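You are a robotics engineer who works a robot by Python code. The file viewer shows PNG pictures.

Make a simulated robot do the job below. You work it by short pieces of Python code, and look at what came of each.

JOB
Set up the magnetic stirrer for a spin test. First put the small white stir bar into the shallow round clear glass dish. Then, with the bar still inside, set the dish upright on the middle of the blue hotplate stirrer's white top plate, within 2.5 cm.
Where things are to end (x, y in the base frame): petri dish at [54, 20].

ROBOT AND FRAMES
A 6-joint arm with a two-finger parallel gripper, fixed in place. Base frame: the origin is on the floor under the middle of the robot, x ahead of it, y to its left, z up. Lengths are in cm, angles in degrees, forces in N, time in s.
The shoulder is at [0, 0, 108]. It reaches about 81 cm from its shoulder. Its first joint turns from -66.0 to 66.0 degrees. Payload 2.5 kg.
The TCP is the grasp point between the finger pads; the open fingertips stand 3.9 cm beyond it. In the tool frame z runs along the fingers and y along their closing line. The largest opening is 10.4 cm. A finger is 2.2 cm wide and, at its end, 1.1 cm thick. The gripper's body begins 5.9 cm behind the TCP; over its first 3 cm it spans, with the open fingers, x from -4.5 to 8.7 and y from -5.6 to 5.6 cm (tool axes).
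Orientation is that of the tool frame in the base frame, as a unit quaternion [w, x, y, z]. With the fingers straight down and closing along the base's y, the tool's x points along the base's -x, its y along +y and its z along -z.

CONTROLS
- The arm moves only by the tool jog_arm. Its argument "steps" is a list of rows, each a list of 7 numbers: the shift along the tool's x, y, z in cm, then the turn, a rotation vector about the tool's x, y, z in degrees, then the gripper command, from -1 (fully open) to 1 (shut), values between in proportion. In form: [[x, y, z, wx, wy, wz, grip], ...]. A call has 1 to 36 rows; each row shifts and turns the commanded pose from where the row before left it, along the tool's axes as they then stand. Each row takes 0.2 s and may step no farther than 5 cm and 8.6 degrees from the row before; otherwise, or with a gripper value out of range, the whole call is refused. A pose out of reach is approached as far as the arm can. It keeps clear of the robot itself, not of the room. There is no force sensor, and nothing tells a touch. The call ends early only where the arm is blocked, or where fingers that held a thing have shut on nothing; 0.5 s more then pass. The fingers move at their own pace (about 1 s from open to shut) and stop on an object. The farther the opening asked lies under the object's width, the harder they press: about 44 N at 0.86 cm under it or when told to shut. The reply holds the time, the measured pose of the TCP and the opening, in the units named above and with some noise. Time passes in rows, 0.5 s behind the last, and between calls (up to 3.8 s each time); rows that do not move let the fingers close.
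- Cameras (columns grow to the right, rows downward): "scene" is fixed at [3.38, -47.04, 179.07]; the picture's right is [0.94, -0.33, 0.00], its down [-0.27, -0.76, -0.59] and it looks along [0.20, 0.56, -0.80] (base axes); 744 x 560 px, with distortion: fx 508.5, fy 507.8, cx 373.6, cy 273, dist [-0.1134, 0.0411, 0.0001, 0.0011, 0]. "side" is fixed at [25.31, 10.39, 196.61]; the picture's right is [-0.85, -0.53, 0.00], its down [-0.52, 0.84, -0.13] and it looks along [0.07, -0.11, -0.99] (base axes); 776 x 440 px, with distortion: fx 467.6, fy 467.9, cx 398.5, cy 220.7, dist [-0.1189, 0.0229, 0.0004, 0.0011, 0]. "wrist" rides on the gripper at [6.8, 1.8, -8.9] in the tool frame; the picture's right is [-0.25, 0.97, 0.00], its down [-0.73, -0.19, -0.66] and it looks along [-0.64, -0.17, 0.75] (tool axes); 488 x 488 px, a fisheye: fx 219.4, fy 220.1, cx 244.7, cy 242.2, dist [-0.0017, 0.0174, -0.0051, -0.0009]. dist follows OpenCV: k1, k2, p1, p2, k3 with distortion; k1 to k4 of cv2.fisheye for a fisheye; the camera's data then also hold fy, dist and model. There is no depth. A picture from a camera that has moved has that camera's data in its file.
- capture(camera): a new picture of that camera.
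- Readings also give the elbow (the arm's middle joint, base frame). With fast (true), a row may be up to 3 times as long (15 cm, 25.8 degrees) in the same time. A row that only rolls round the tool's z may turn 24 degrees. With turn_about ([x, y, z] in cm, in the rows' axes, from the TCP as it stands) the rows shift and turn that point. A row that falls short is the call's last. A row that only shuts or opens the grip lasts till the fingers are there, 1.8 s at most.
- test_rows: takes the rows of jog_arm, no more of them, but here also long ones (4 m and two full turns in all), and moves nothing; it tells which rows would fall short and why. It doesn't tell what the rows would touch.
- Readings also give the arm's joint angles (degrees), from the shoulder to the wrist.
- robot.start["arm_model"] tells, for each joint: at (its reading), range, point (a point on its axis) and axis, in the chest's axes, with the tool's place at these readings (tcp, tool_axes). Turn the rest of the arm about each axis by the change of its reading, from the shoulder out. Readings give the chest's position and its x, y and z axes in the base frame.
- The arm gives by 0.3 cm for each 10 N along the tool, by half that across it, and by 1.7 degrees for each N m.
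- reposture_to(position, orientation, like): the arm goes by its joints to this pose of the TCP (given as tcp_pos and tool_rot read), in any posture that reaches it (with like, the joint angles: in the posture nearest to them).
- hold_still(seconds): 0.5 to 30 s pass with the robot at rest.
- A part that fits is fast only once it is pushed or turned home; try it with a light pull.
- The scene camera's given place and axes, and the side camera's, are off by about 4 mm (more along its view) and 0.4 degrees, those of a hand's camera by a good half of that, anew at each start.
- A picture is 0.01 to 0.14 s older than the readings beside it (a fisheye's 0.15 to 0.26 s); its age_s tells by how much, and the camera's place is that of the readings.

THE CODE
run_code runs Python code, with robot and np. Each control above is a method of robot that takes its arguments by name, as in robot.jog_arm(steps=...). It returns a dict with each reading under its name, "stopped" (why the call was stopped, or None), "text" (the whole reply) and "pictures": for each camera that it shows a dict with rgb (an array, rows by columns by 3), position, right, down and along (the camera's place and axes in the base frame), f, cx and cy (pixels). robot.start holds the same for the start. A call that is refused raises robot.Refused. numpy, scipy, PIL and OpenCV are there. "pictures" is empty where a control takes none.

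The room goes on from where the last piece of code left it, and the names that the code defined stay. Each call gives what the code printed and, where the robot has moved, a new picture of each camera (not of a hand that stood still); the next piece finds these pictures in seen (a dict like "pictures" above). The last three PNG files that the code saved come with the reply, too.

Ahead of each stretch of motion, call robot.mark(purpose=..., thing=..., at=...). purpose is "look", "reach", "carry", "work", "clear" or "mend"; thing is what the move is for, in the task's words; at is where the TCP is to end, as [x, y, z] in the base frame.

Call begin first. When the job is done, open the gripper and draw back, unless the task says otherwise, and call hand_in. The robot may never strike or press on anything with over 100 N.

Request:
begin()

```text
The code runs in /workdir/runs/start0.
clock: 0.0
tcp_pos: [28.57, 29.12, 117.81]
tool_rot: [-0.001, -0.001, 1.0, 0.001]
width: 10.38
joint angles: [-45.5, 19.5, 0.0, 75.4, -31.9, 102.7, 13.5]
elbow: [9.74, 9.39, 138.43]
chest position: [-0.1, -0.03, 107.96]
chest axes: [[1.0, 0.0, 0.0], [0.0, 1.0, 0.0], [0.0, 0.0, 1.0]]
at 0 s; pictures: scene, wrist, side
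```

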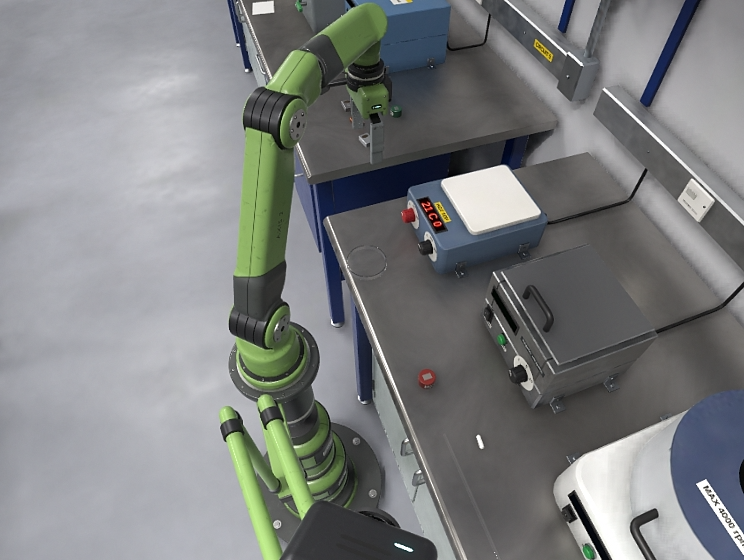

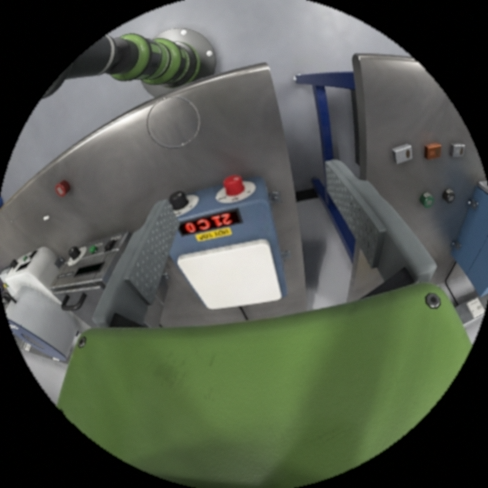

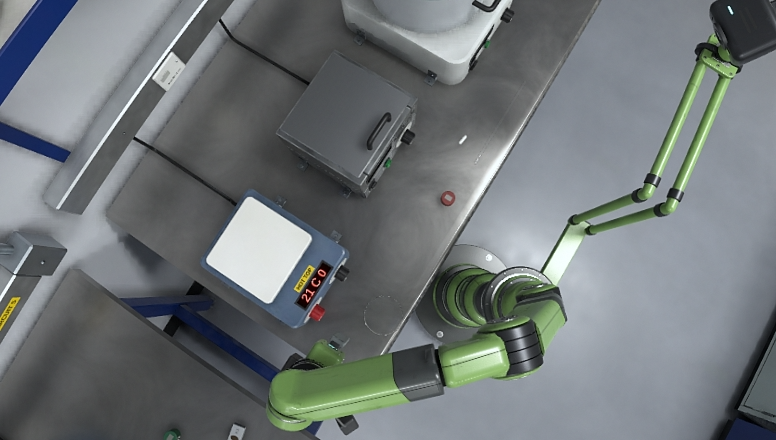

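```python
import cv2, json
from PIL import Image
S=robot.start
print({k:(v if k not in('pictures',) else None) for k,v in S.items()})
for c,p in S['pictures'].items():
    print(c,{k:(v if k!='rgb' else v.shape) for k,v in p.items()})
def crop(p,x0,y0,x1,y1,s,name):
    im=p['rgb'][y0:y1,x0:x1]
    im=cv2.resize(im,None,fx=s,fy=s,interpolation=cv2.INTER_CUBIC)
    Image.fromarray(im).save(name)
P=S['pictures']
crop(P['scene'],320,150,580,330,4,'a.png')
crop(P['side'],180,170,440,360,4,'b.png')
crop(P['wrist'],20,60,320,330,3,'c.png')
```

```text
{'stopped': None, 'text': 'clock: 0.0\ntcp_pos: [28.57, 29.12, 117.81]\ntool_rot: [-0.001, -0.001, 1.0, 0.001]\nwidth: 10.38\njoint angles: [-45.5, 19.5, 0.0, 75.4, -31.9, 102.7, 13.5]\nelbow: [9.74, 9.39, 138.43]\nchest position: [-0.1, -0.03, 107.96]\nchest axes: [[1.0, 0.0, 0.0], [0.0, 1.0, 0.0], [0.0, 0.0, 1.0]]', 'clock': 0.0, 'tcp_pos': [28.57, 29.12, 117.81], 'tool_rot': [-0.001, -0.001, 1.0, 0.001], 'width': 10.38, 'joint angles': [-45.5, 19.5, 0.0, 75.4, -31.9, 102.7, 13.5], 'elbow': [9.74, 9.39, 138.43], 'chest position': [-0.1, -0.03, 107.96], 'chest axes': [[1.0, 0.0, 0.0], [0.0, 1.0, 0.0], [0.0, 0.0, 1.0]], 'pictures': None, 'arm_model': {'at': [-45.52, 19.51, 0.0, 75.4, -31.91, 102.67, 13.53], 'range': [[-64.0, 64.0], [-84.0, 118.0], [0.0, 0.0], [2.0, 147.0], [-164.0, 164.0], [-164.0, 164.0], [-172.0, 172.0]], 'point': [[0.0, 0.0, -11.5], [0.0, 0.0, 0.0], [2.32, 2.36, 9.33], [9.53, 9.7, 30.19], [15.73, 16.01, 32.18], [28.54, 29.06, 30.61], [28.54, 29.07, 24.21]], 'axis': [[0.0, 0.0, -1.0], [-0.7134, 0.7007, 0.0], [0.0, 0.0, 0.0], [-0.7134, 0.7007, 0.0], [0.6981, 0.7108, -0.0856], [-0.2027, 0.8427, -0.4988], [-0.0011, 0.0014, -1.0]], 'slides': [False, False, False, False, False, False, False], 'tcp': [28.52, 29.09,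 9.76], 'tool_axes': [[-1.0, 0.0006, 0.0011], [0.0006, 1.0, 0.0014], [-0.0011, 0.0014, -1.0]]}}
scene {'position': array([  3.38, -47.04, 179.07]), 'right': array([ 0.9434, -0.3316,  0.    ]), 'down': array([-0.2668, -0.759 , -0.5939]), 'along': array([ 0.1969,  0.5603, -0.8046]), 'f': 508.5, 'cx': 373.6, 'cy': 273.0, 'fy': 507.8, 'dist': array([-1.134e-01,  4.110e-02,  1.000e-04,  1.100e-03,  0.000e+00]), 'model': 'radial', 'age_s': 0.068, 'rgb': (560, 744, 3)}
wrist {'position': array([ 21.82,  30.94, 126.81]), 'right': array([0.2546, 0.967 , 0.0011]), 'down': array([ 0.7309, -0.1932,  0.6545]), 'along': array([ 0.6332, -0.1658, -0.756 ]), 'f': 219.4, 'cx': 244.7, 'cy': 242.2, 'fy': 220.1, 'dist': array([-0.0017,  0.0174, -0.0051, -0.0009]), 'model': 'fisheye', 'age_s': 0.186, 'rgb': (488, 488, 3)}
side {'position': array([ 25.31,  10.39, 196.61]), 'right': array([-0.8482, -0.5296,  0.    ]), 'down': array([-0.5249,  0.8406, -0.1336]), 'along': array([ 0.0708, -0.1134, -0.991 ]), 'f': 467.6, 'cx': 398.5, 'cy': 220.7, 'fy': 467.9, 'dist': array([-0.1189,  0.0229,  0.0004,  0.0011,  0.    ]), 'model': 'radial', 'age_s': 0.071, 'rgb': (440, 776, 3)}
at 0 s; pictures: a.png, b.png, c.png
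```

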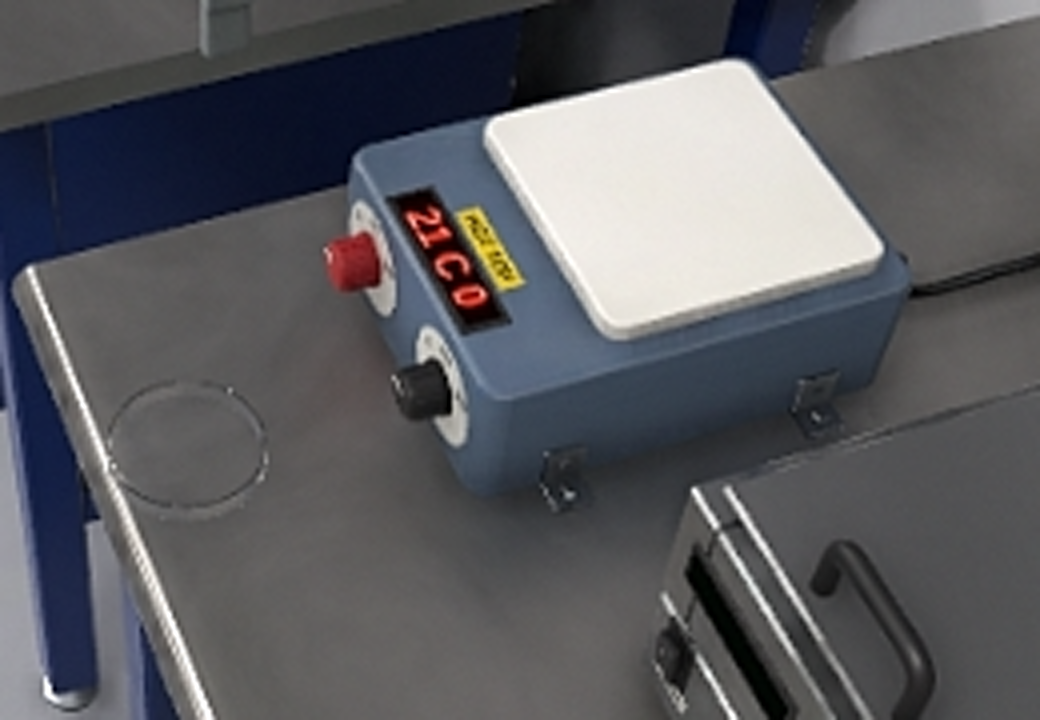

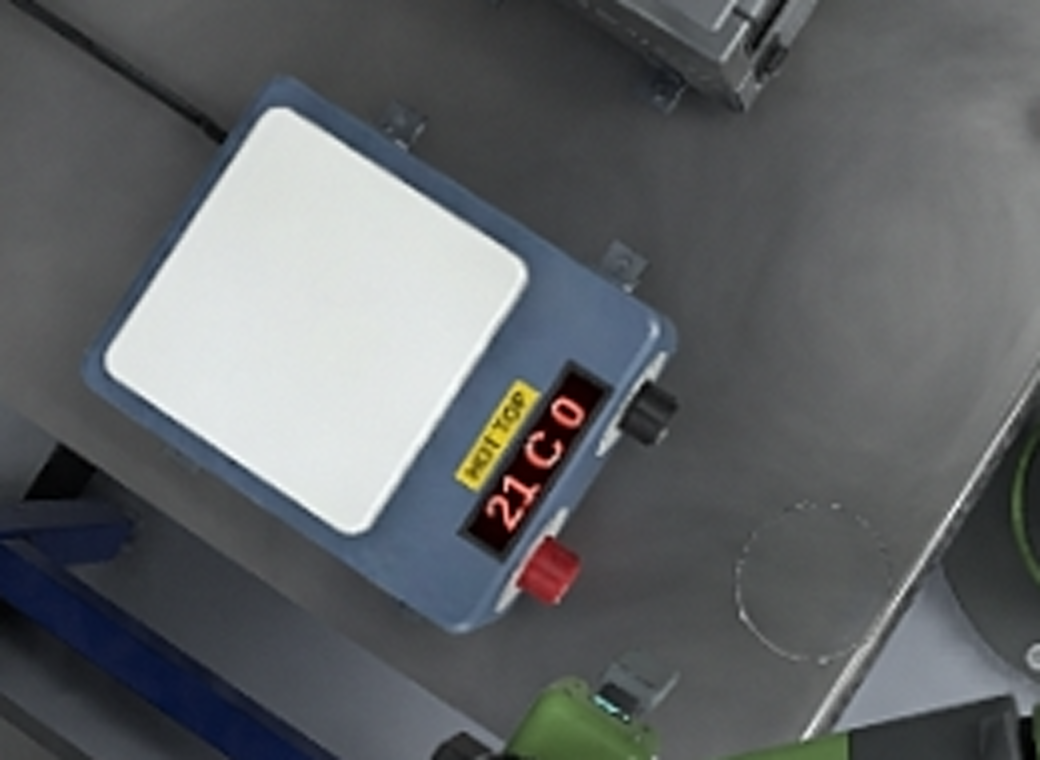

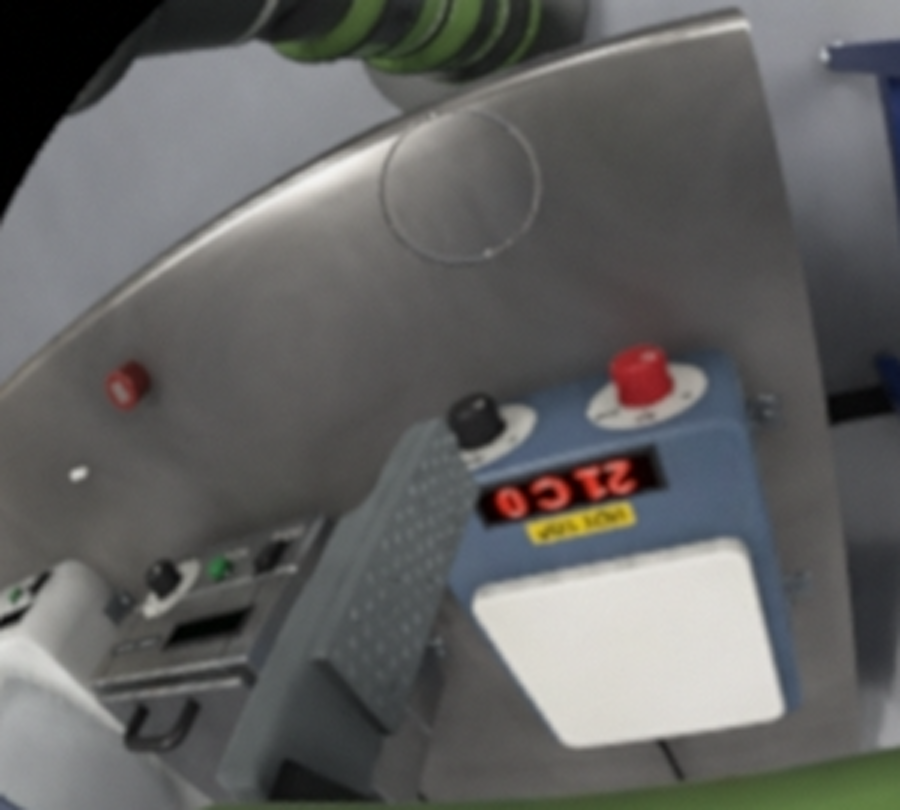

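```python
def ray(p,uv):
    K=np.array([[p['f'],0,p['cx']],[0,p['fy'],p['cy']],[0,0,1.]])
    uv=np.array(uv,float).reshape(-1,1,2)
    if p['model']=='fisheye': n=cv2.fisheye.undistortPoints(uv,K,np.array(p['dist'],float))
    else: n=cv2.undistortPointsIter(uv,K,np.array(p['dist'],float),None,None,(3,100,1e-9))
    n=n.reshape(-1,2)
    d=n[:,:1]*p['right']+n[:,1:]*p['down']+p['along']
    d/=np.linalg.norm(d,axis=1,keepdims=True)
    return d.squeeze()
def proj(p,X):
    K=np.array([[p['f'],0,p['cx']],[0,p['fy'],p['cy']],[0,0,1.]])
    X=np.array(X,float).reshape(-1,3)-p['position']
    C=X@np.array([p['right'],p['down'],p['along']]).T
    if p['model']=='fisheye':
        r=np.hypot(C[:,0],C[:,1]);th=np.arctan2(r,C[:,2]);k=p['dist']
        td=th*(1+k[0]*th**2+k[1]*th**4+k[2]*th**6+k[3]*th**8)
        return np.c_[p['f']*td*C[:,0]/r+p['cx'],p['fy']*td*C[:,1]/r+p['cy']].squeeze()
    u,_=cv2.projectPoints(C,np.zeros(3),np.zeros(3),K,np.array(p['dist'],float))
    return u.squeeze()
def onz(p,uv,z):
    d=np.atleast_2d(ray(p,uv));t=(z-p['position'][2])/d[:,2]
    return (p['position']+d*t[:,None]).squeeze()
def tri(obs):
    A=np.zeros((3,3));b=np.zeros(3)
    for p,uv in obs:
        d=ray(p,uv);M=np.eye(3)-np.outer(d,d);A+=M;b+=M@p['position']
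    X=np.linalg.solve(A,b)
    return X.round(2),[np.round(proj(p,X)-uv,1) for p,uv in obs]
def avg(cam,n=8):
    ps=[robot.capture(camera=cam)['pictures'][cam] for i in range(n)]
    p=dict(ps[-1]);p['rgb']=np.mean([q['rgb'].astype(float) for q in ps],0).round().astype(np.uint8)
    for k in('position','right','down','along'):p[k]=np.mean([q[k] for q in ps],0)
    return p
A0={c:avg(c) for c in('scene','side','wrist')}
crop(A0['scene'],400,350,580,560,4,'a.png')
crop(A0['side'],400,70,560,230,6,'b.png')
crop(A0['scene'],335,230,400,295,14,'c.png')
```

```text
at 0 s; pictures: a.png, b.png, c.png
```

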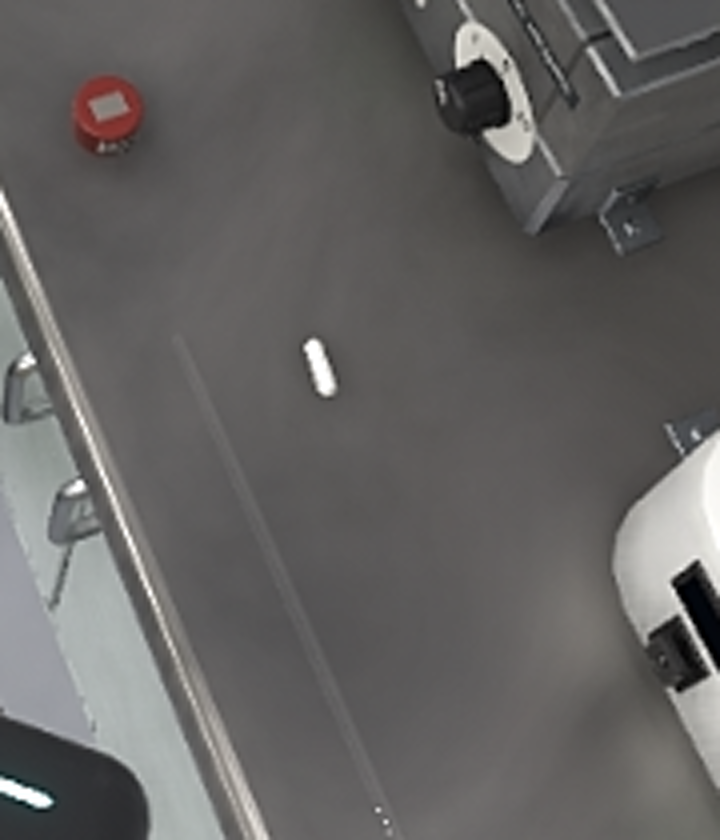

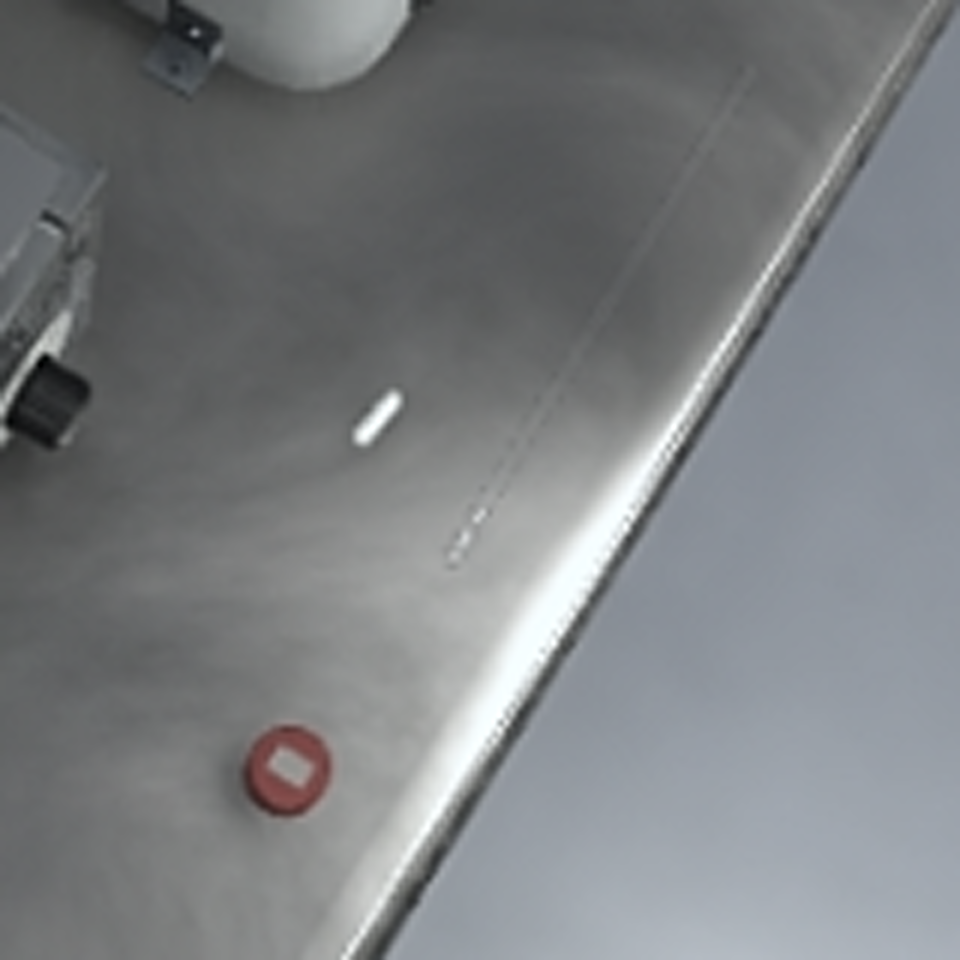

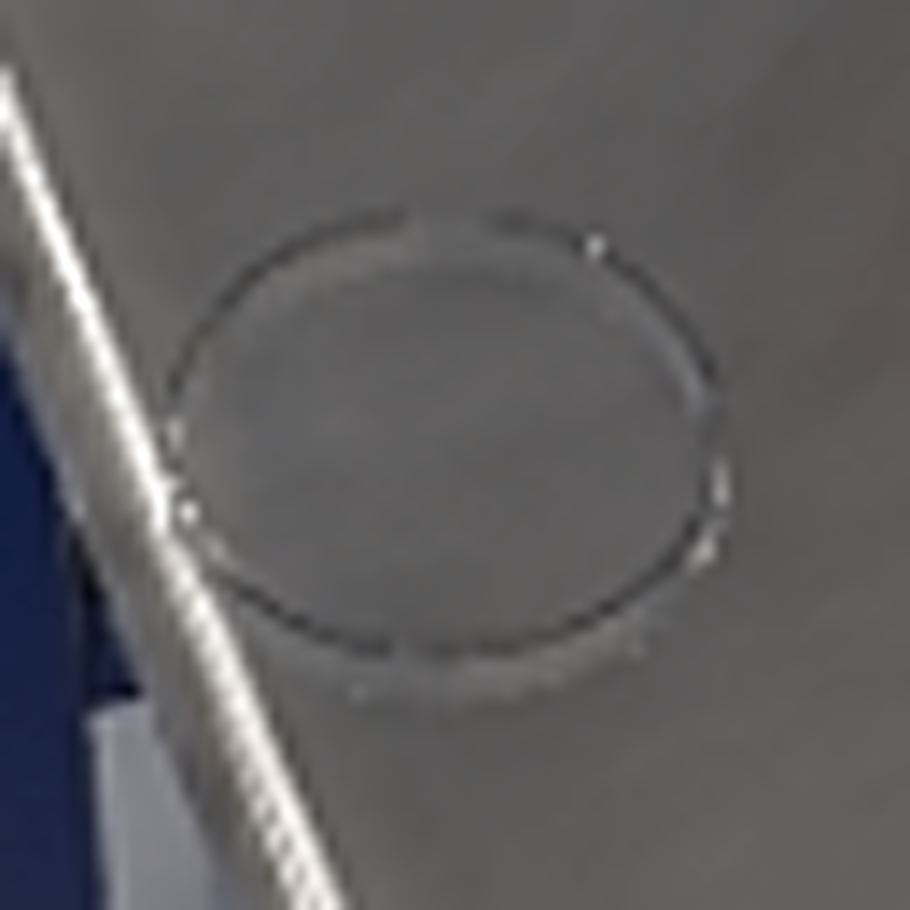

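```python
def px(x0,y0,s,u,v): return np.array([x0+(u+.5)/s-.5,y0+(v+.5)/s-.5])
sc,sd,wr=A0['scene'],A0['side'],A0['wrist']
def blob(p,uv,r=10):
    x,y=int(uv[0]),int(uv[1]);g=p['rgb'][y-r:y+r+1,x-r:x+r+1].astype(float).mean(2)
    bg=np.median(g);w=np.clip(g-bg-0.25*(g.max()-bg),0,None)
    Y,X=np.mgrid[y-r:y+r+1,x-r:x+r+1]
    return np.array([(w*X).sum(),(w*Y).sum()])/w.sum()
b1=blob(sc,(480,441));b2=blob(sd,(463,139),8);b3=blob(wr,(46,217),5)
print(b1,b2,b3)
print('bar',tri([(sc,b1),(sd,b2)]),tri([(sc,b1),(sd,b2),(wr,b3)]))
print('bar ends',tri([(sc,px(400,350,4,311,339)),(sd,px(400,70,6,357,443))]),tri([(sc,px(400,350,4,329,396)),(sd,px(400,70,6,399,391))]))
print('rod end',tri([(sc,px(400,350,4,178,335)),(sd,px(400,70,6,450,568))]))
print('cap',tri([(sc,px(400,350,4,108,106)),(sd,px(400,70,6,291,767))]),tri([(sc,px(400,350,4,108,106)),(sd,px(400,70,6,291,767)),(wr,px(20,60,3,120,390))]))
pl_sc=[(487,125),(742,60),(884,255),(615,332)]
pl_sd=[(355,535),(104,362),(277,106),(528,270)]
pl_wr=[(742,545),(783,715),(567,745),(474,597)]
for a,b,c in zip(pl_sc,pl_sd,pl_wr):
    print('plate',tri([(sc,px(320,150,4,*a)),(sd,px(180,170,4,*b))]),tri([(sc,px(320,150,4,*a)),(sd,px(180,170,4,*b)),(wr,px(20,60,3,*c))]))
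print('dish',tri([(sc,px(335,230,14,445,436)),(sd,px(180,170,4,815,582))]),tri([(sc,px(335,230,14,445,436)),(sd,px(180,170,4,815,582)),(wr,px(20,60,3,461,185))]))
crop(sd,355,285,415,345,14,'a.png')
crop(wr,135,85,215,165,11,'b.png')
```

```text
[479.5127607  441.31676729] [462.4894061  139.34028892] [ 45.6079614  217.47519099]
bar (array([ 30.42, -26.29,  90.22]), [array([-0.5,  0. ]), array([-0.2, -0.3])]) (array([ 30.23, -26.3 ,  90.64]), [array([-1. , -0.3]), array([ 0.8, -0.5]), array([0.7, 0.5])])
bar ends (array([ 30.61, -25.  ,  90.21]), [array([-0.5,  0. ]), array([-0.2, -0.3])]) (array([ 30.24, -27.66,  90.34]), [array([-0.3,  0. ]), array([-0.1, -0.2])])
rod end (array([ 25.04, -22.71,  90.01]), [array([-1.2, -0. ]), array([-0.5, -0.7])])
cap (array([ 26.07, -12.13,  91.87]), [array([-0.2,  0. ]), array([-0.1, -0.2])]) (array([ 25.89, -12.18,  92.18]), [array([-0.9, -0.1]), array([ 0.9, -0.2]), array([0.8, 0.9])])
plate (array([46.17, 28.34, 98.87]), [array([-0.2,  0. ]), array([-0.1, -0.2])]) (array([46.21, 28.44, 98.69]), [array([-0.3,  0.3]), array([-0.3,  0. ]), array([-0.1,  0.3])])
plate (array([62.5 , 28.1 , 99.35]), [array([0.1, 0. ]), array([0.1, 0. ])]) (array([62.63, 28.28, 99.2 ]), [array([ 0. , -0.1]), array([-0.6,  0.5]), array([-0.8, -0.3])])
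plate (array([62.34, 11.73, 99.25]), [array([-0.2,  0. ]), array([-0.1, -0.2])]) (array([62.24, 11.64, 99.45]), [array([-0.1, -0.2]), array([ 0.3, -0.4]), array([ 0.2, -0.1])])
plate (array([46.08, 11.83, 98.88]), [array([-0.5,  0.1]), array([-0.3, -0.4])]) (array([46.01, 11.77, 98.93]), [array([-0.7,  0.2]), array([ 0.1, -0.5]), array([0.5, 0.4])])
dish (array([24.52, 18.09, 90.89]), [array([-0.2,  0. ]), array([-0.1, -0.2])]) (array([24.38, 18.24, 90.59]), [array([-1.1,  0.5]), array([0.1, 0.6]), array([0.1, 2.1])])
at 0 s; pictures: a.png, b.png
```

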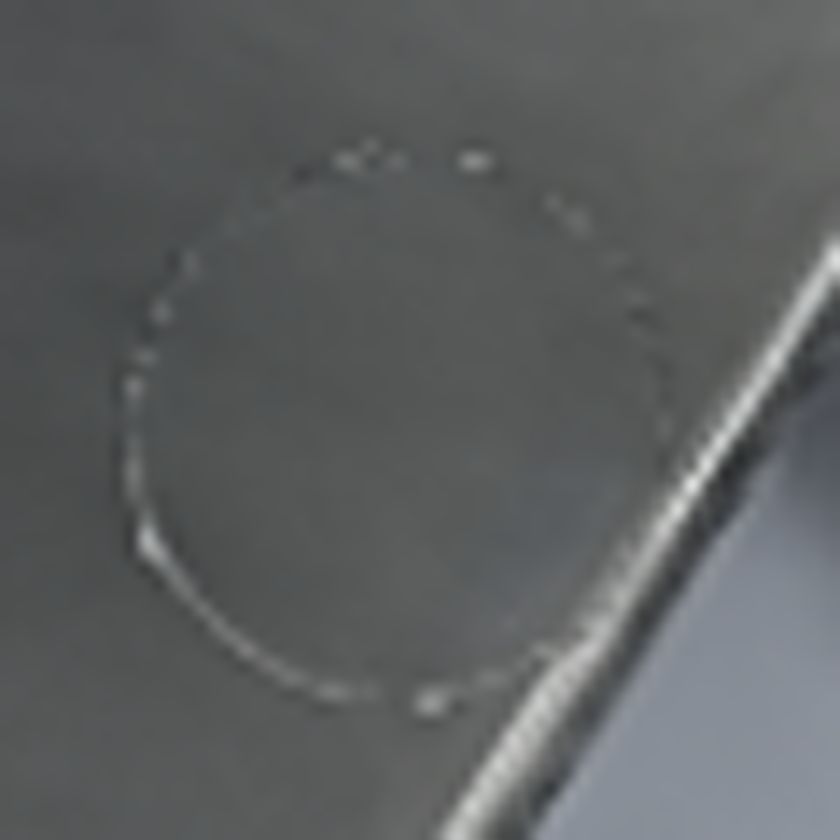

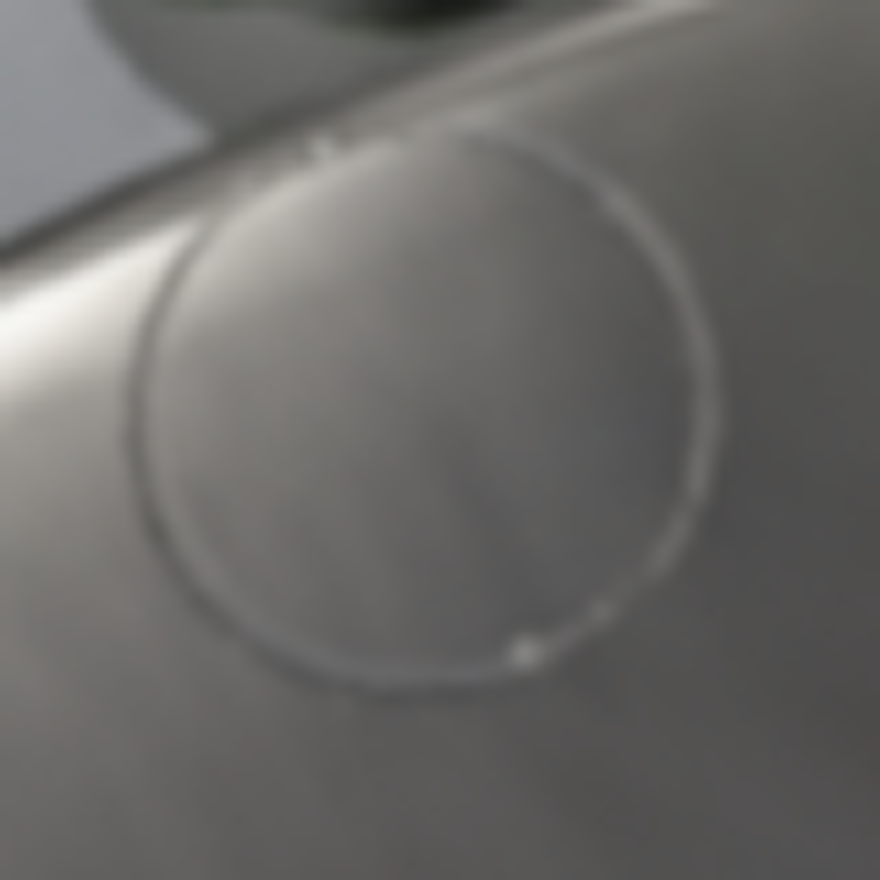

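```python
from scipy.spatial.transform import Rotation as Ro, Slerp
from scipy.optimize import least_squares
def circ(Pn):
    r=least_squares(lambda q:np.hypot(Pn[:,0]-q[0],Pn[:,1]-q[1])-q[2],[*Pn[:,:2].mean(0),4.5]);return r.x.round(2),np.abs(r.fun).max().round(2)
rim_sc=[px(335,230,14,*u) for u in[(175,385),(225,297),(300,240),(385,218),(520,220),(650,283),(712,385),(690,545),(620,610),(530,645),(450,654),(370,648),(290,620),(235,585)]]
rim_sd=[px(355,285,14,*u) for u in[(133,385),(134,470),(150,542),(200,612),(260,662),(335,692),(430,700),(495,680),(665,400),(640,310),(575,218),(475,161),(350,161),(300,178),(190,265),(160,312)]]
rim_wr=[px(135,85,11,*u) for u in[(135,420),(150,320),(195,225),(520,145),(610,200),(680,290),(712,400),(695,510),(640,590),(530,662),(420,688),(310,670),(220,615),(160,530)]]
for z in(90.9,91.3):
    print(z,circ(onz(sc,rim_sc,z)),circ(onz(sd,rim_sd,z)),circ(onz(wr,rim_wr,z)))
print('oven knob',tri([(sc,(513,375)),(sd,(413,139))]))
print('oven top corner',tri([(sc,(553,370)),(sd,(417,99))]), tri([(sc,(494,273)),(sd,(362,186))]))
print('centrifuge corner',onz(sd,(455,84),95))
print('rod',onz(sd,[px(400,70,6,450,568),px(400,70,6,746,68)],90.2))
def Rq(q): return Ro.from_quat([q[1],q[2],q[3],q[0]])
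def down(yaw): return Ro.from_euler('z',yaw,degrees=True)*Ro.from_matrix(np.diag([-1.,1,-1]))
def g_of(w): return float(np.clip(1-2*w/10.4,-1,1))
cmd=dict(p=np.array(S['tcp_pos']),R=Rq(S['tool_rot']),g=-1.)
def rows_of(poses):
    p,R=cmd['p'],cmd['R'];rows=[]
    for q,Q,g in poses:
        rows.append([*map(float,R.inv().apply(q-p)),*map(float,(R.inv()*Q).as_rotvec(degrees=True)),float(g)]);p,R=q,Q
    return rows
def ease(n,a=0.25):
    t=(np.arange(n)+.5)/n;v=np.minimum(1,np.minimum(t,1-t)/a);v=np.sin(v*np.pi/2);return np.cumsum(v)/v.sum()
def path(ctrl,R1,g1,n,rs=(0,1),gs=(0,1),a=0.25):
    C=np.array([cmd['p'],*ctrl],float);T=np.linspace(0,1,400)
    from scipy.special import comb
    k=len(C)-1;B=sum(comb(k,i)*(T**i*(1-T)**(k-i))[:,None]*C[i] for i in range(k+1))
    L=np.r_[0,np.cumsum(np.linalg.norm(np.diff(B,axis=0),axis=1))];L/=L[-1]
    sl=Slerp([0,1],Ro.concatenate([cmd['R'],R1]));out=[]
    for s in ease(n,a):
        f=lambda r:float(np.clip((s-r[0])/(r[1]-r[0]),0,1))
        out.append((np.array([np.interp(s,L,B[:,j]) for j in range(3)]),sl(f(rs)),cmd['g']+(g1-cmd['g'])*f(gs)))
    return out
def go(poses):
    r=robot.jog_arm(steps=rows_of(poses));cmd['p'],cmd['R'],cmd['g']=poses[-1]
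    print(r['text']);print('stopped',r['stopped'],'cmd',cmd['p'].round(2),'rot err',(cmd['R'].inv()*Rq(r['tool_rot'])).as_rotvec(degrees=True).round(2));return r
for yaw in(82,-98):
    ps=path([[33,5,117],[31,-25,115],[30.4,-26.3,103]],down(yaw),g_of(3.6),20)
    rw=np.array(rows_of(ps));print(yaw,np.linalg.norm(rw[:,:3],axis=1).max(),np.linalg.norm(rw[:,3:6],axis=1).max())
    print(robot.test_rows(steps=rw.tolist())['text'])
crop(sc,325,50,425,175,7,'a.png')
```

```text
90.9 (array([24.59, 18.2 ,  4.41]), np.float64(0.1)) (array([24.54, 18.13,  4.3 ]), np.float64(0.1)) (array([24.06, 18.19,  4.48]), np.float64(0.13))
91.3 (array([24.5 , 17.91,  4.39]), np.float64(0.1)) (array([24.54, 18.1 ,  4.28]), np.float64(0.1)) (array([24.03, 18.33,  4.43]), np.float64(0.13))
oven knob (array([ 39.71, -18.64,  95.55]), [array([-1.,  0.]), array([-0.4, -0.7])])
oven top corner (array([ 42.02, -23.5 , 105.43]), [array([-0.4,  0. ]), array([-0.1, -0.3])]) (array([ 42.12,  -2.36, 104.54]), [array([-1.7,  0.1]), array([-0.8, -1.3])])
centrifuge corner [ 38.38069904 -35.1753261   95.        ]
rod [[ 24.85335608 -22.5596614   90.2       ]
 [ 25.19198788 -47.17652716  90.2       ]]
82 3.6837839305996334 4.995319459591766
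every row is in reach
-98 3.6837839305996334 5.9853573840780285
every row is in reach
at 0 s; pictures: scene, wrist, side, a.png
```

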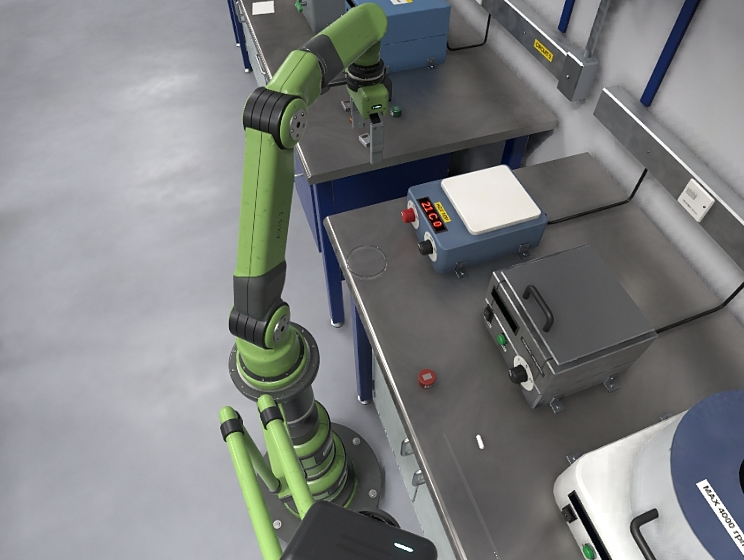

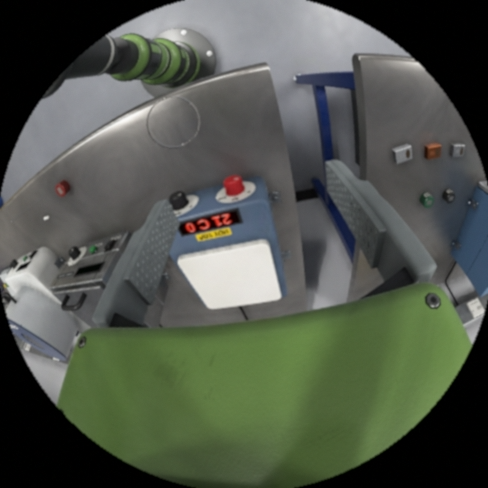

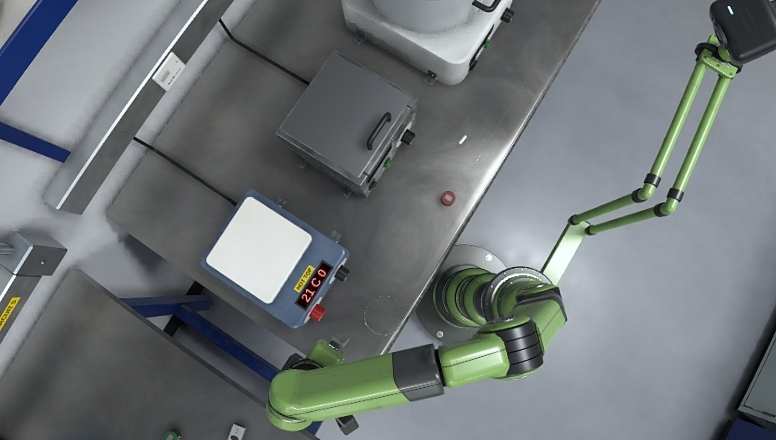

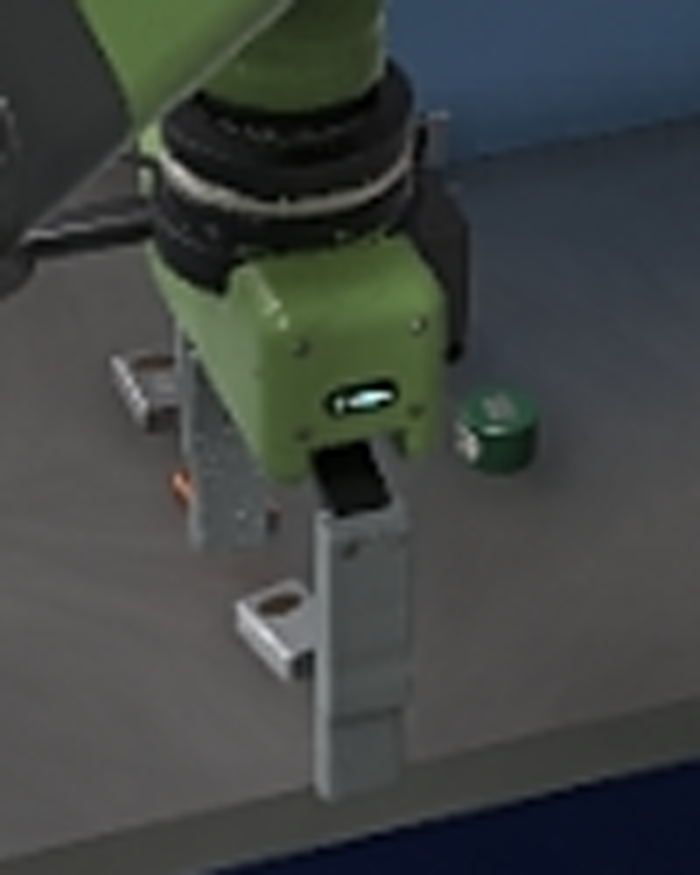

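```python
robot.mark(purpose='reach',thing='stir bar',at=[30.3,-26.3,94.1])
ps=path([[32,3,118],[30.3,-26.3,118],[30.3,-26.3,101]],down(-98),g_of(3.4),20,rs=(0,.9),gs=(0.1,.8))
rw=np.array(rows_of(ps));print(np.linalg.norm(rw[:,:3],axis=1).max(),np.linalg.norm(rw[:,3:6],axis=1).max())
t=robot.test_rows(steps=rw.tolist())['text'];print(t)
if 'every row' in t:
    r1=go(ps)
    A1={c:avg(c,6) for c in('scene','side','wrist')}
    crop(A1['wrist'],120,60,380,320,4,'a.png')
```

```text
3.852352462832017 6.650397093420061
every row is in reach
clock: 4.5
tcp_pos: [30.16, -26.55, 101.01]
tool_rot: [0.0, 0.755, 0.656, -0.002]
width: 3.36
joint angles: [41.1, 26.5, 0.0, 101.5, -16.7, 60.9, 40.8]
elbow: [12.88, -11.36, 136.41]
joints allow a turn about the tool's z of: [130.0, -210.0]
chest position: [-0.1, -0.03, 107.96]
chest axes: [[1.0, 0.0, 0.0], [0.0, 1.0, 0.0], [0.0, 0.0, 1.0]]
stopped None cmd [ 30.3 -26.3 101. ] rot err [ 0.15 -0.17  0.03]
at 5 s; pictures: scene, wrist, side, a.png
```

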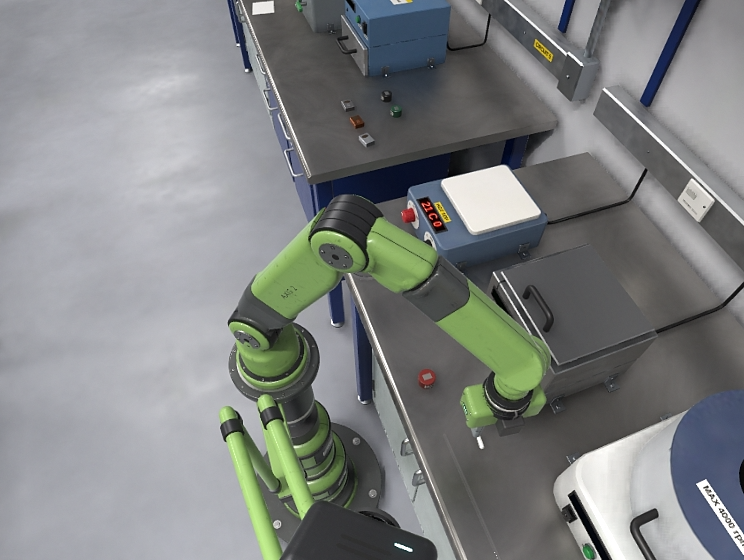

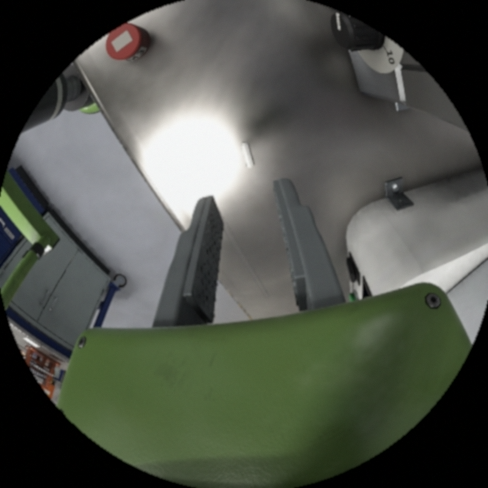

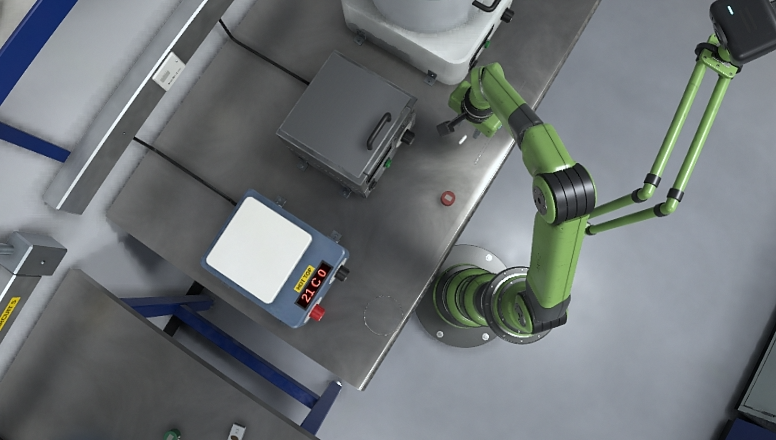

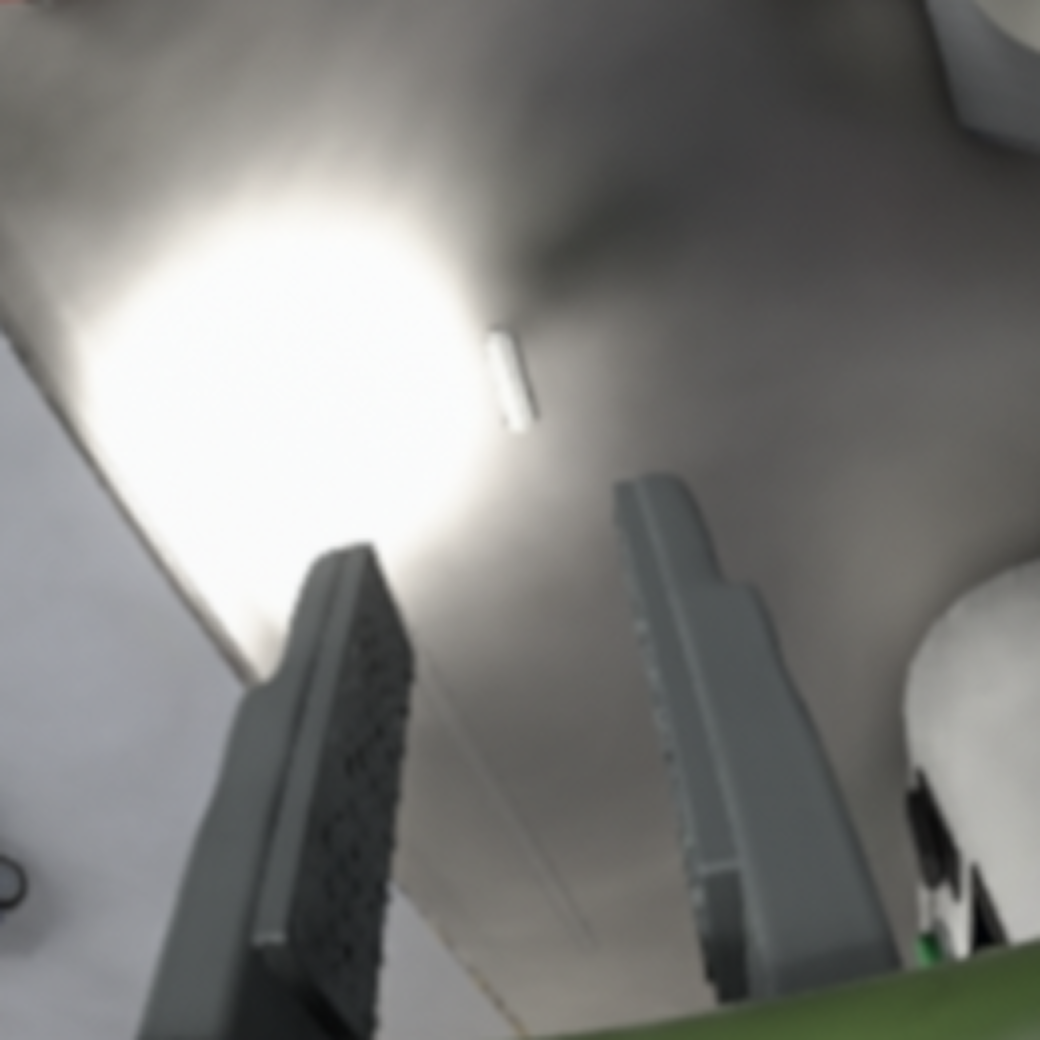

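```python
def meas(n=8):
    rs=[robot.capture(camera='wrist') for i in range(n)]
    return np.mean([r['tcp_pos'] for r in rs],0),Ro.concatenate([Rq(r['tool_rot']) for r in rs]).mean(),np.mean([r['width'] for r in rs]),np.std([r['tcp_pos'] for r in rs],0)
m1=meas();print(m1[0],(down(-98).inv()*m1[1]).as_rotvec(degrees=True),m1[2],m1[3])
w1=A1['wrist']
bw=px(120,60,4,512,380)
print(tri([(sc,b1),(sd,b2),(w1,bw)]),tri([(wr,b3),(w1,bw)]),tri([(sc,b1),(w1,bw)]))
for z in(90,90.4):print(onz(w1,[px(120,60,4,500,329),bw,px(120,60,4,523,432)],z))
print('cap',tri([(wr,px(20,60,3,120,390)),(w1,(121.5,41))]),tri([(sc,px(400,350,4,108,106)),(sd,px(400,70,6,291,767)),(w1,(121.5,41))]))
def T(m,v): return m[0]+m[1].apply(v)
for s in(-1,1):
    for x in(1.1,-1.1):
        print(s,x,(proj(w1,T(m1,[x,s*m1[2]/2,3.9]))-[120,60]+.5)*4-.5)
crop(w1,225,130,275,180,16,'a.png')
crop(w1,95,10,165,80,12,'b.png')
crop(A1['scene'],450,370,560,460,8,'c.png')
```

```text
Traceback (most recent call last):
  File "code6", line 5, in <module>
    m1=meas();print(m1[0],(down(-98).inv()*m1[1]).as_rotvec(degrees=True),m1[2],m1[3])
  File "code6", line 4, in meas
    return np.mean([r['tcp_pos'] for r in rs],0),Ro.concatenate([Rq(r['tool_rot']) for r in rs]).mean(),np.mean([r['width'] for r in rs]),np.std([r['tcp_pos'] for r in rs],0)
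                    ~^^^^^^^^^^^
KeyError: 'tcp_pos'
at 5 s; pictures: none, as the robot has not moved
```

```python
c=robot.capture(camera='wrist');print(c.keys(),c['text'],c['pictures']['wrist']['position'],A1['wrist']['position'],seen['wrist']['position'],r1['pictures'].keys())
def M(r): return np.array(r['tcp_pos']),Rq(r['tool_rot']),r['width']
m1=M(r1);m0=M(S)
w1=A1['wrist']
print(m1[1].inv().apply(w1['position']-m1[0]),m0[1].inv().apply(wr['position']-m0[0]))
bw=px(120,60,4,512,380)
print(tri([(sc,b1),(sd,b2),(w1,bw)]),tri([(wr,b3),(w1,bw)]),tri([(sc,b1),(w1,bw)]))
for z in(90,90.4):print(onz(w1,[px(120,60,4,500,329),bw,px(120,60,4,523,432)],z))
print('cap',tri([(wr,px(20,60,3,120,390)),(w1,(121.5,41))]),tri([(sc,px(400,350,4,108,106)),(sd,px(400,70,6,291,767)),(w1,(121.5,41))]))
def T(m,v): return m[0]+m[1].apply(v)
for s in(-1,1):
    for x in(1.1,-1.1):
        print(s,x,(proj(w1,T(m1,[x,s*m1[2]/2,3.9]))-[120,60]+.5)*4-.5)
crop(w1,225,130,275,180,16,'a.png')
crop(w1,95,10,165,80,12,'b.png')
crop(A1['scene'],450,370,560,460,8,'c.png')
```

```text
dict_keys(['stopped', 'text', 'taken', 'pictures']) taken [ 32.83 -19.93 109.97] [ 32.83 -19.93 109.97] [ 32.83 -19.93 109.97] dict_keys([])
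[ 6.90088813  1.6958975  -8.98535335] [ 6.76431132  1.85149713 -8.98281419]
(array([ 30.44, -26.23,  90.07]), [array([-0.6, -0.1]), array([-0.4,  0. ]), array([0.6, 1.1])]) (array([ 30.23, -25.98,  90.81]), [array([0.8, 0.6]), array([-2.6,  2.1])]) (array([ 30.5 , -26.2 ,  89.97]), [array([-0.5, -0.1]), array([0.9, 0.3])])
[[ 30.66113534 -24.86365063  90.        ]
 [ 30.43104373 -26.13288373  90.        ]
 [ 30.16448587 -27.46944072  90.        ]]
[[ 30.70457779 -24.76482939  90.4       ]
 [ 30.47909493 -26.00863969  90.4       ]
 [ 30.21787624 -27.31842538  90.4       ]]
cap (array([ 25.78, -11.81,  92.43]), [array([0.8, 0.6]), array([-2.1,  2.1])]) (array([ 26.03, -12.03,  92.34]), [array([-0.4, -1.5]), array([ 0.1, -0.1]), array([1.8, 2.3])])
-1 1.1 [392.96334148 510.95230918]
-1 -1.1 [432.69469081 618.42411372]
1 1.1 [594.72937329 463.03414323]
1 -1.1 [620.2274096  577.58117194]
at 5 s; pictures: a.png, b.png, c.png
```

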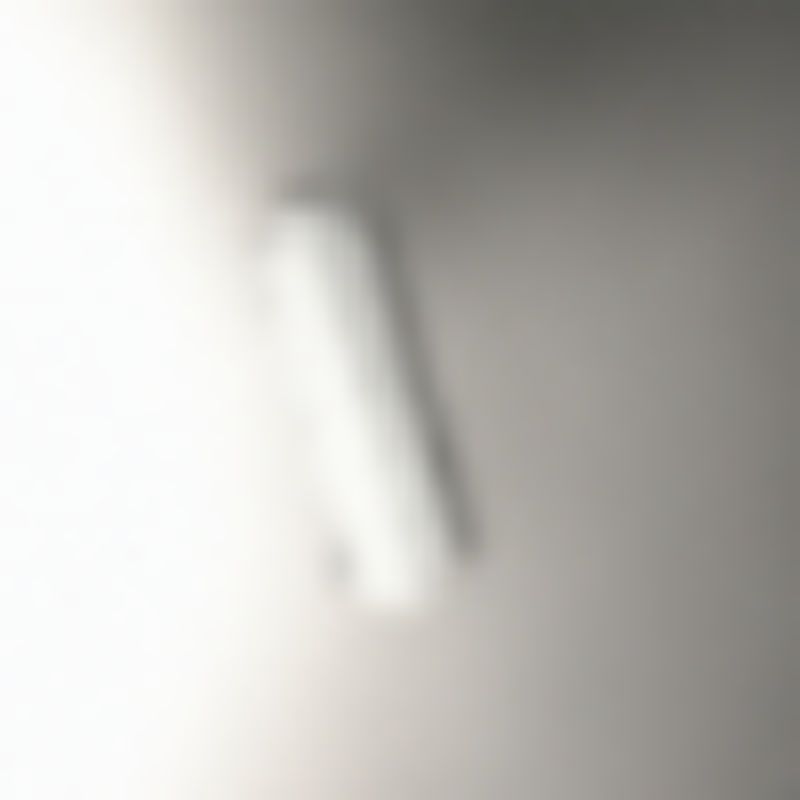

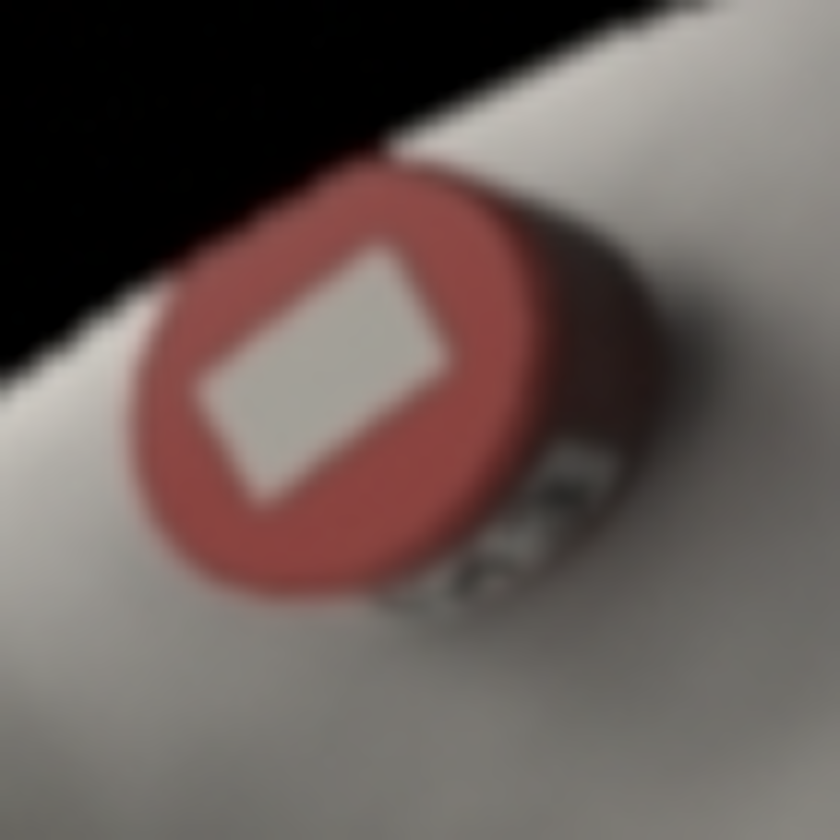

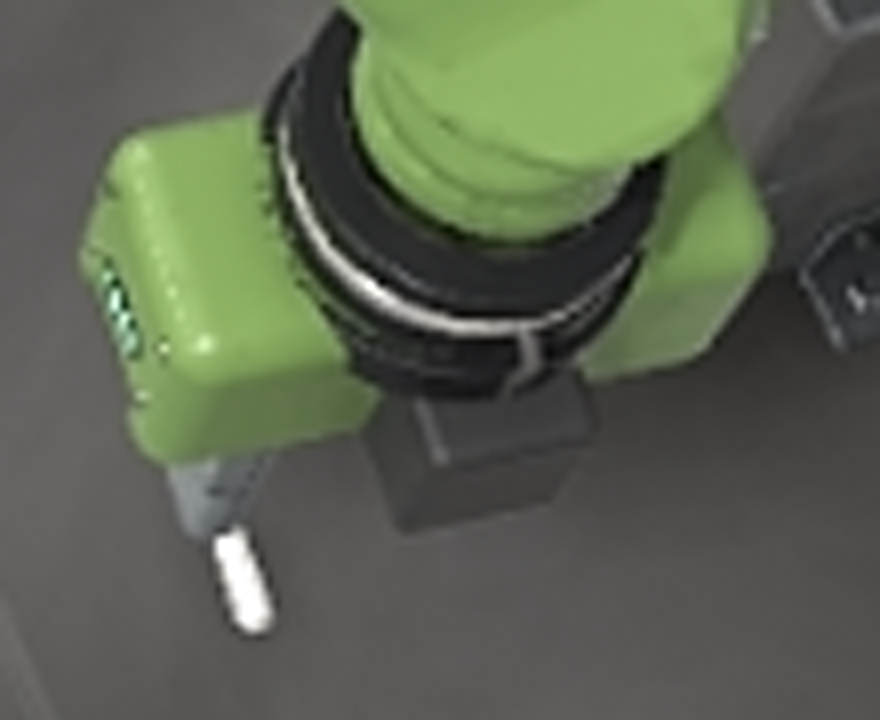

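```python
def toolcam(p,m):
    q=dict(p);q['position']=m[1].inv().apply(p['position']-m[0])
    for k in('right','down','along'):q[k]=m[1].inv().apply(p[k])
    return q
def ov(p,X,x0,y0,x1,y1,s,name,gam=1):
    im=cv2.resize(p['rgb'][y0:y1,x0:x1],None,fx=s,fy=s,interpolation=cv2.INTER_CUBIC)
    im=(255*(im/255.)**gam).astype(np.uint8).copy()
    if len(X):
        for u in np.atleast_2d(proj(p,X)):
            cv2.circle(im,tuple(int(round(a)) for a in (u-[x0,y0]+.5)*s-.5),2,(255,0,0),-1)
    Image.fromarray(im).save(name)
def tips(m): return [T(m,[x,s*(m[2]/2+t),3.9]) for s in(-1,1) for x in(1.1,-1.1) for t in(0,1.1)]
ov(wr,tips(m0),120,130,400,290,4,'a.png')
ov(w1,tips(m1),170,160,330,260,7,'b.png')
ov(sc,tips(m0),345,110,400,175,14,'c.png')
```

```text
at 5 s; pictures: a.png, b.png, c.png
```

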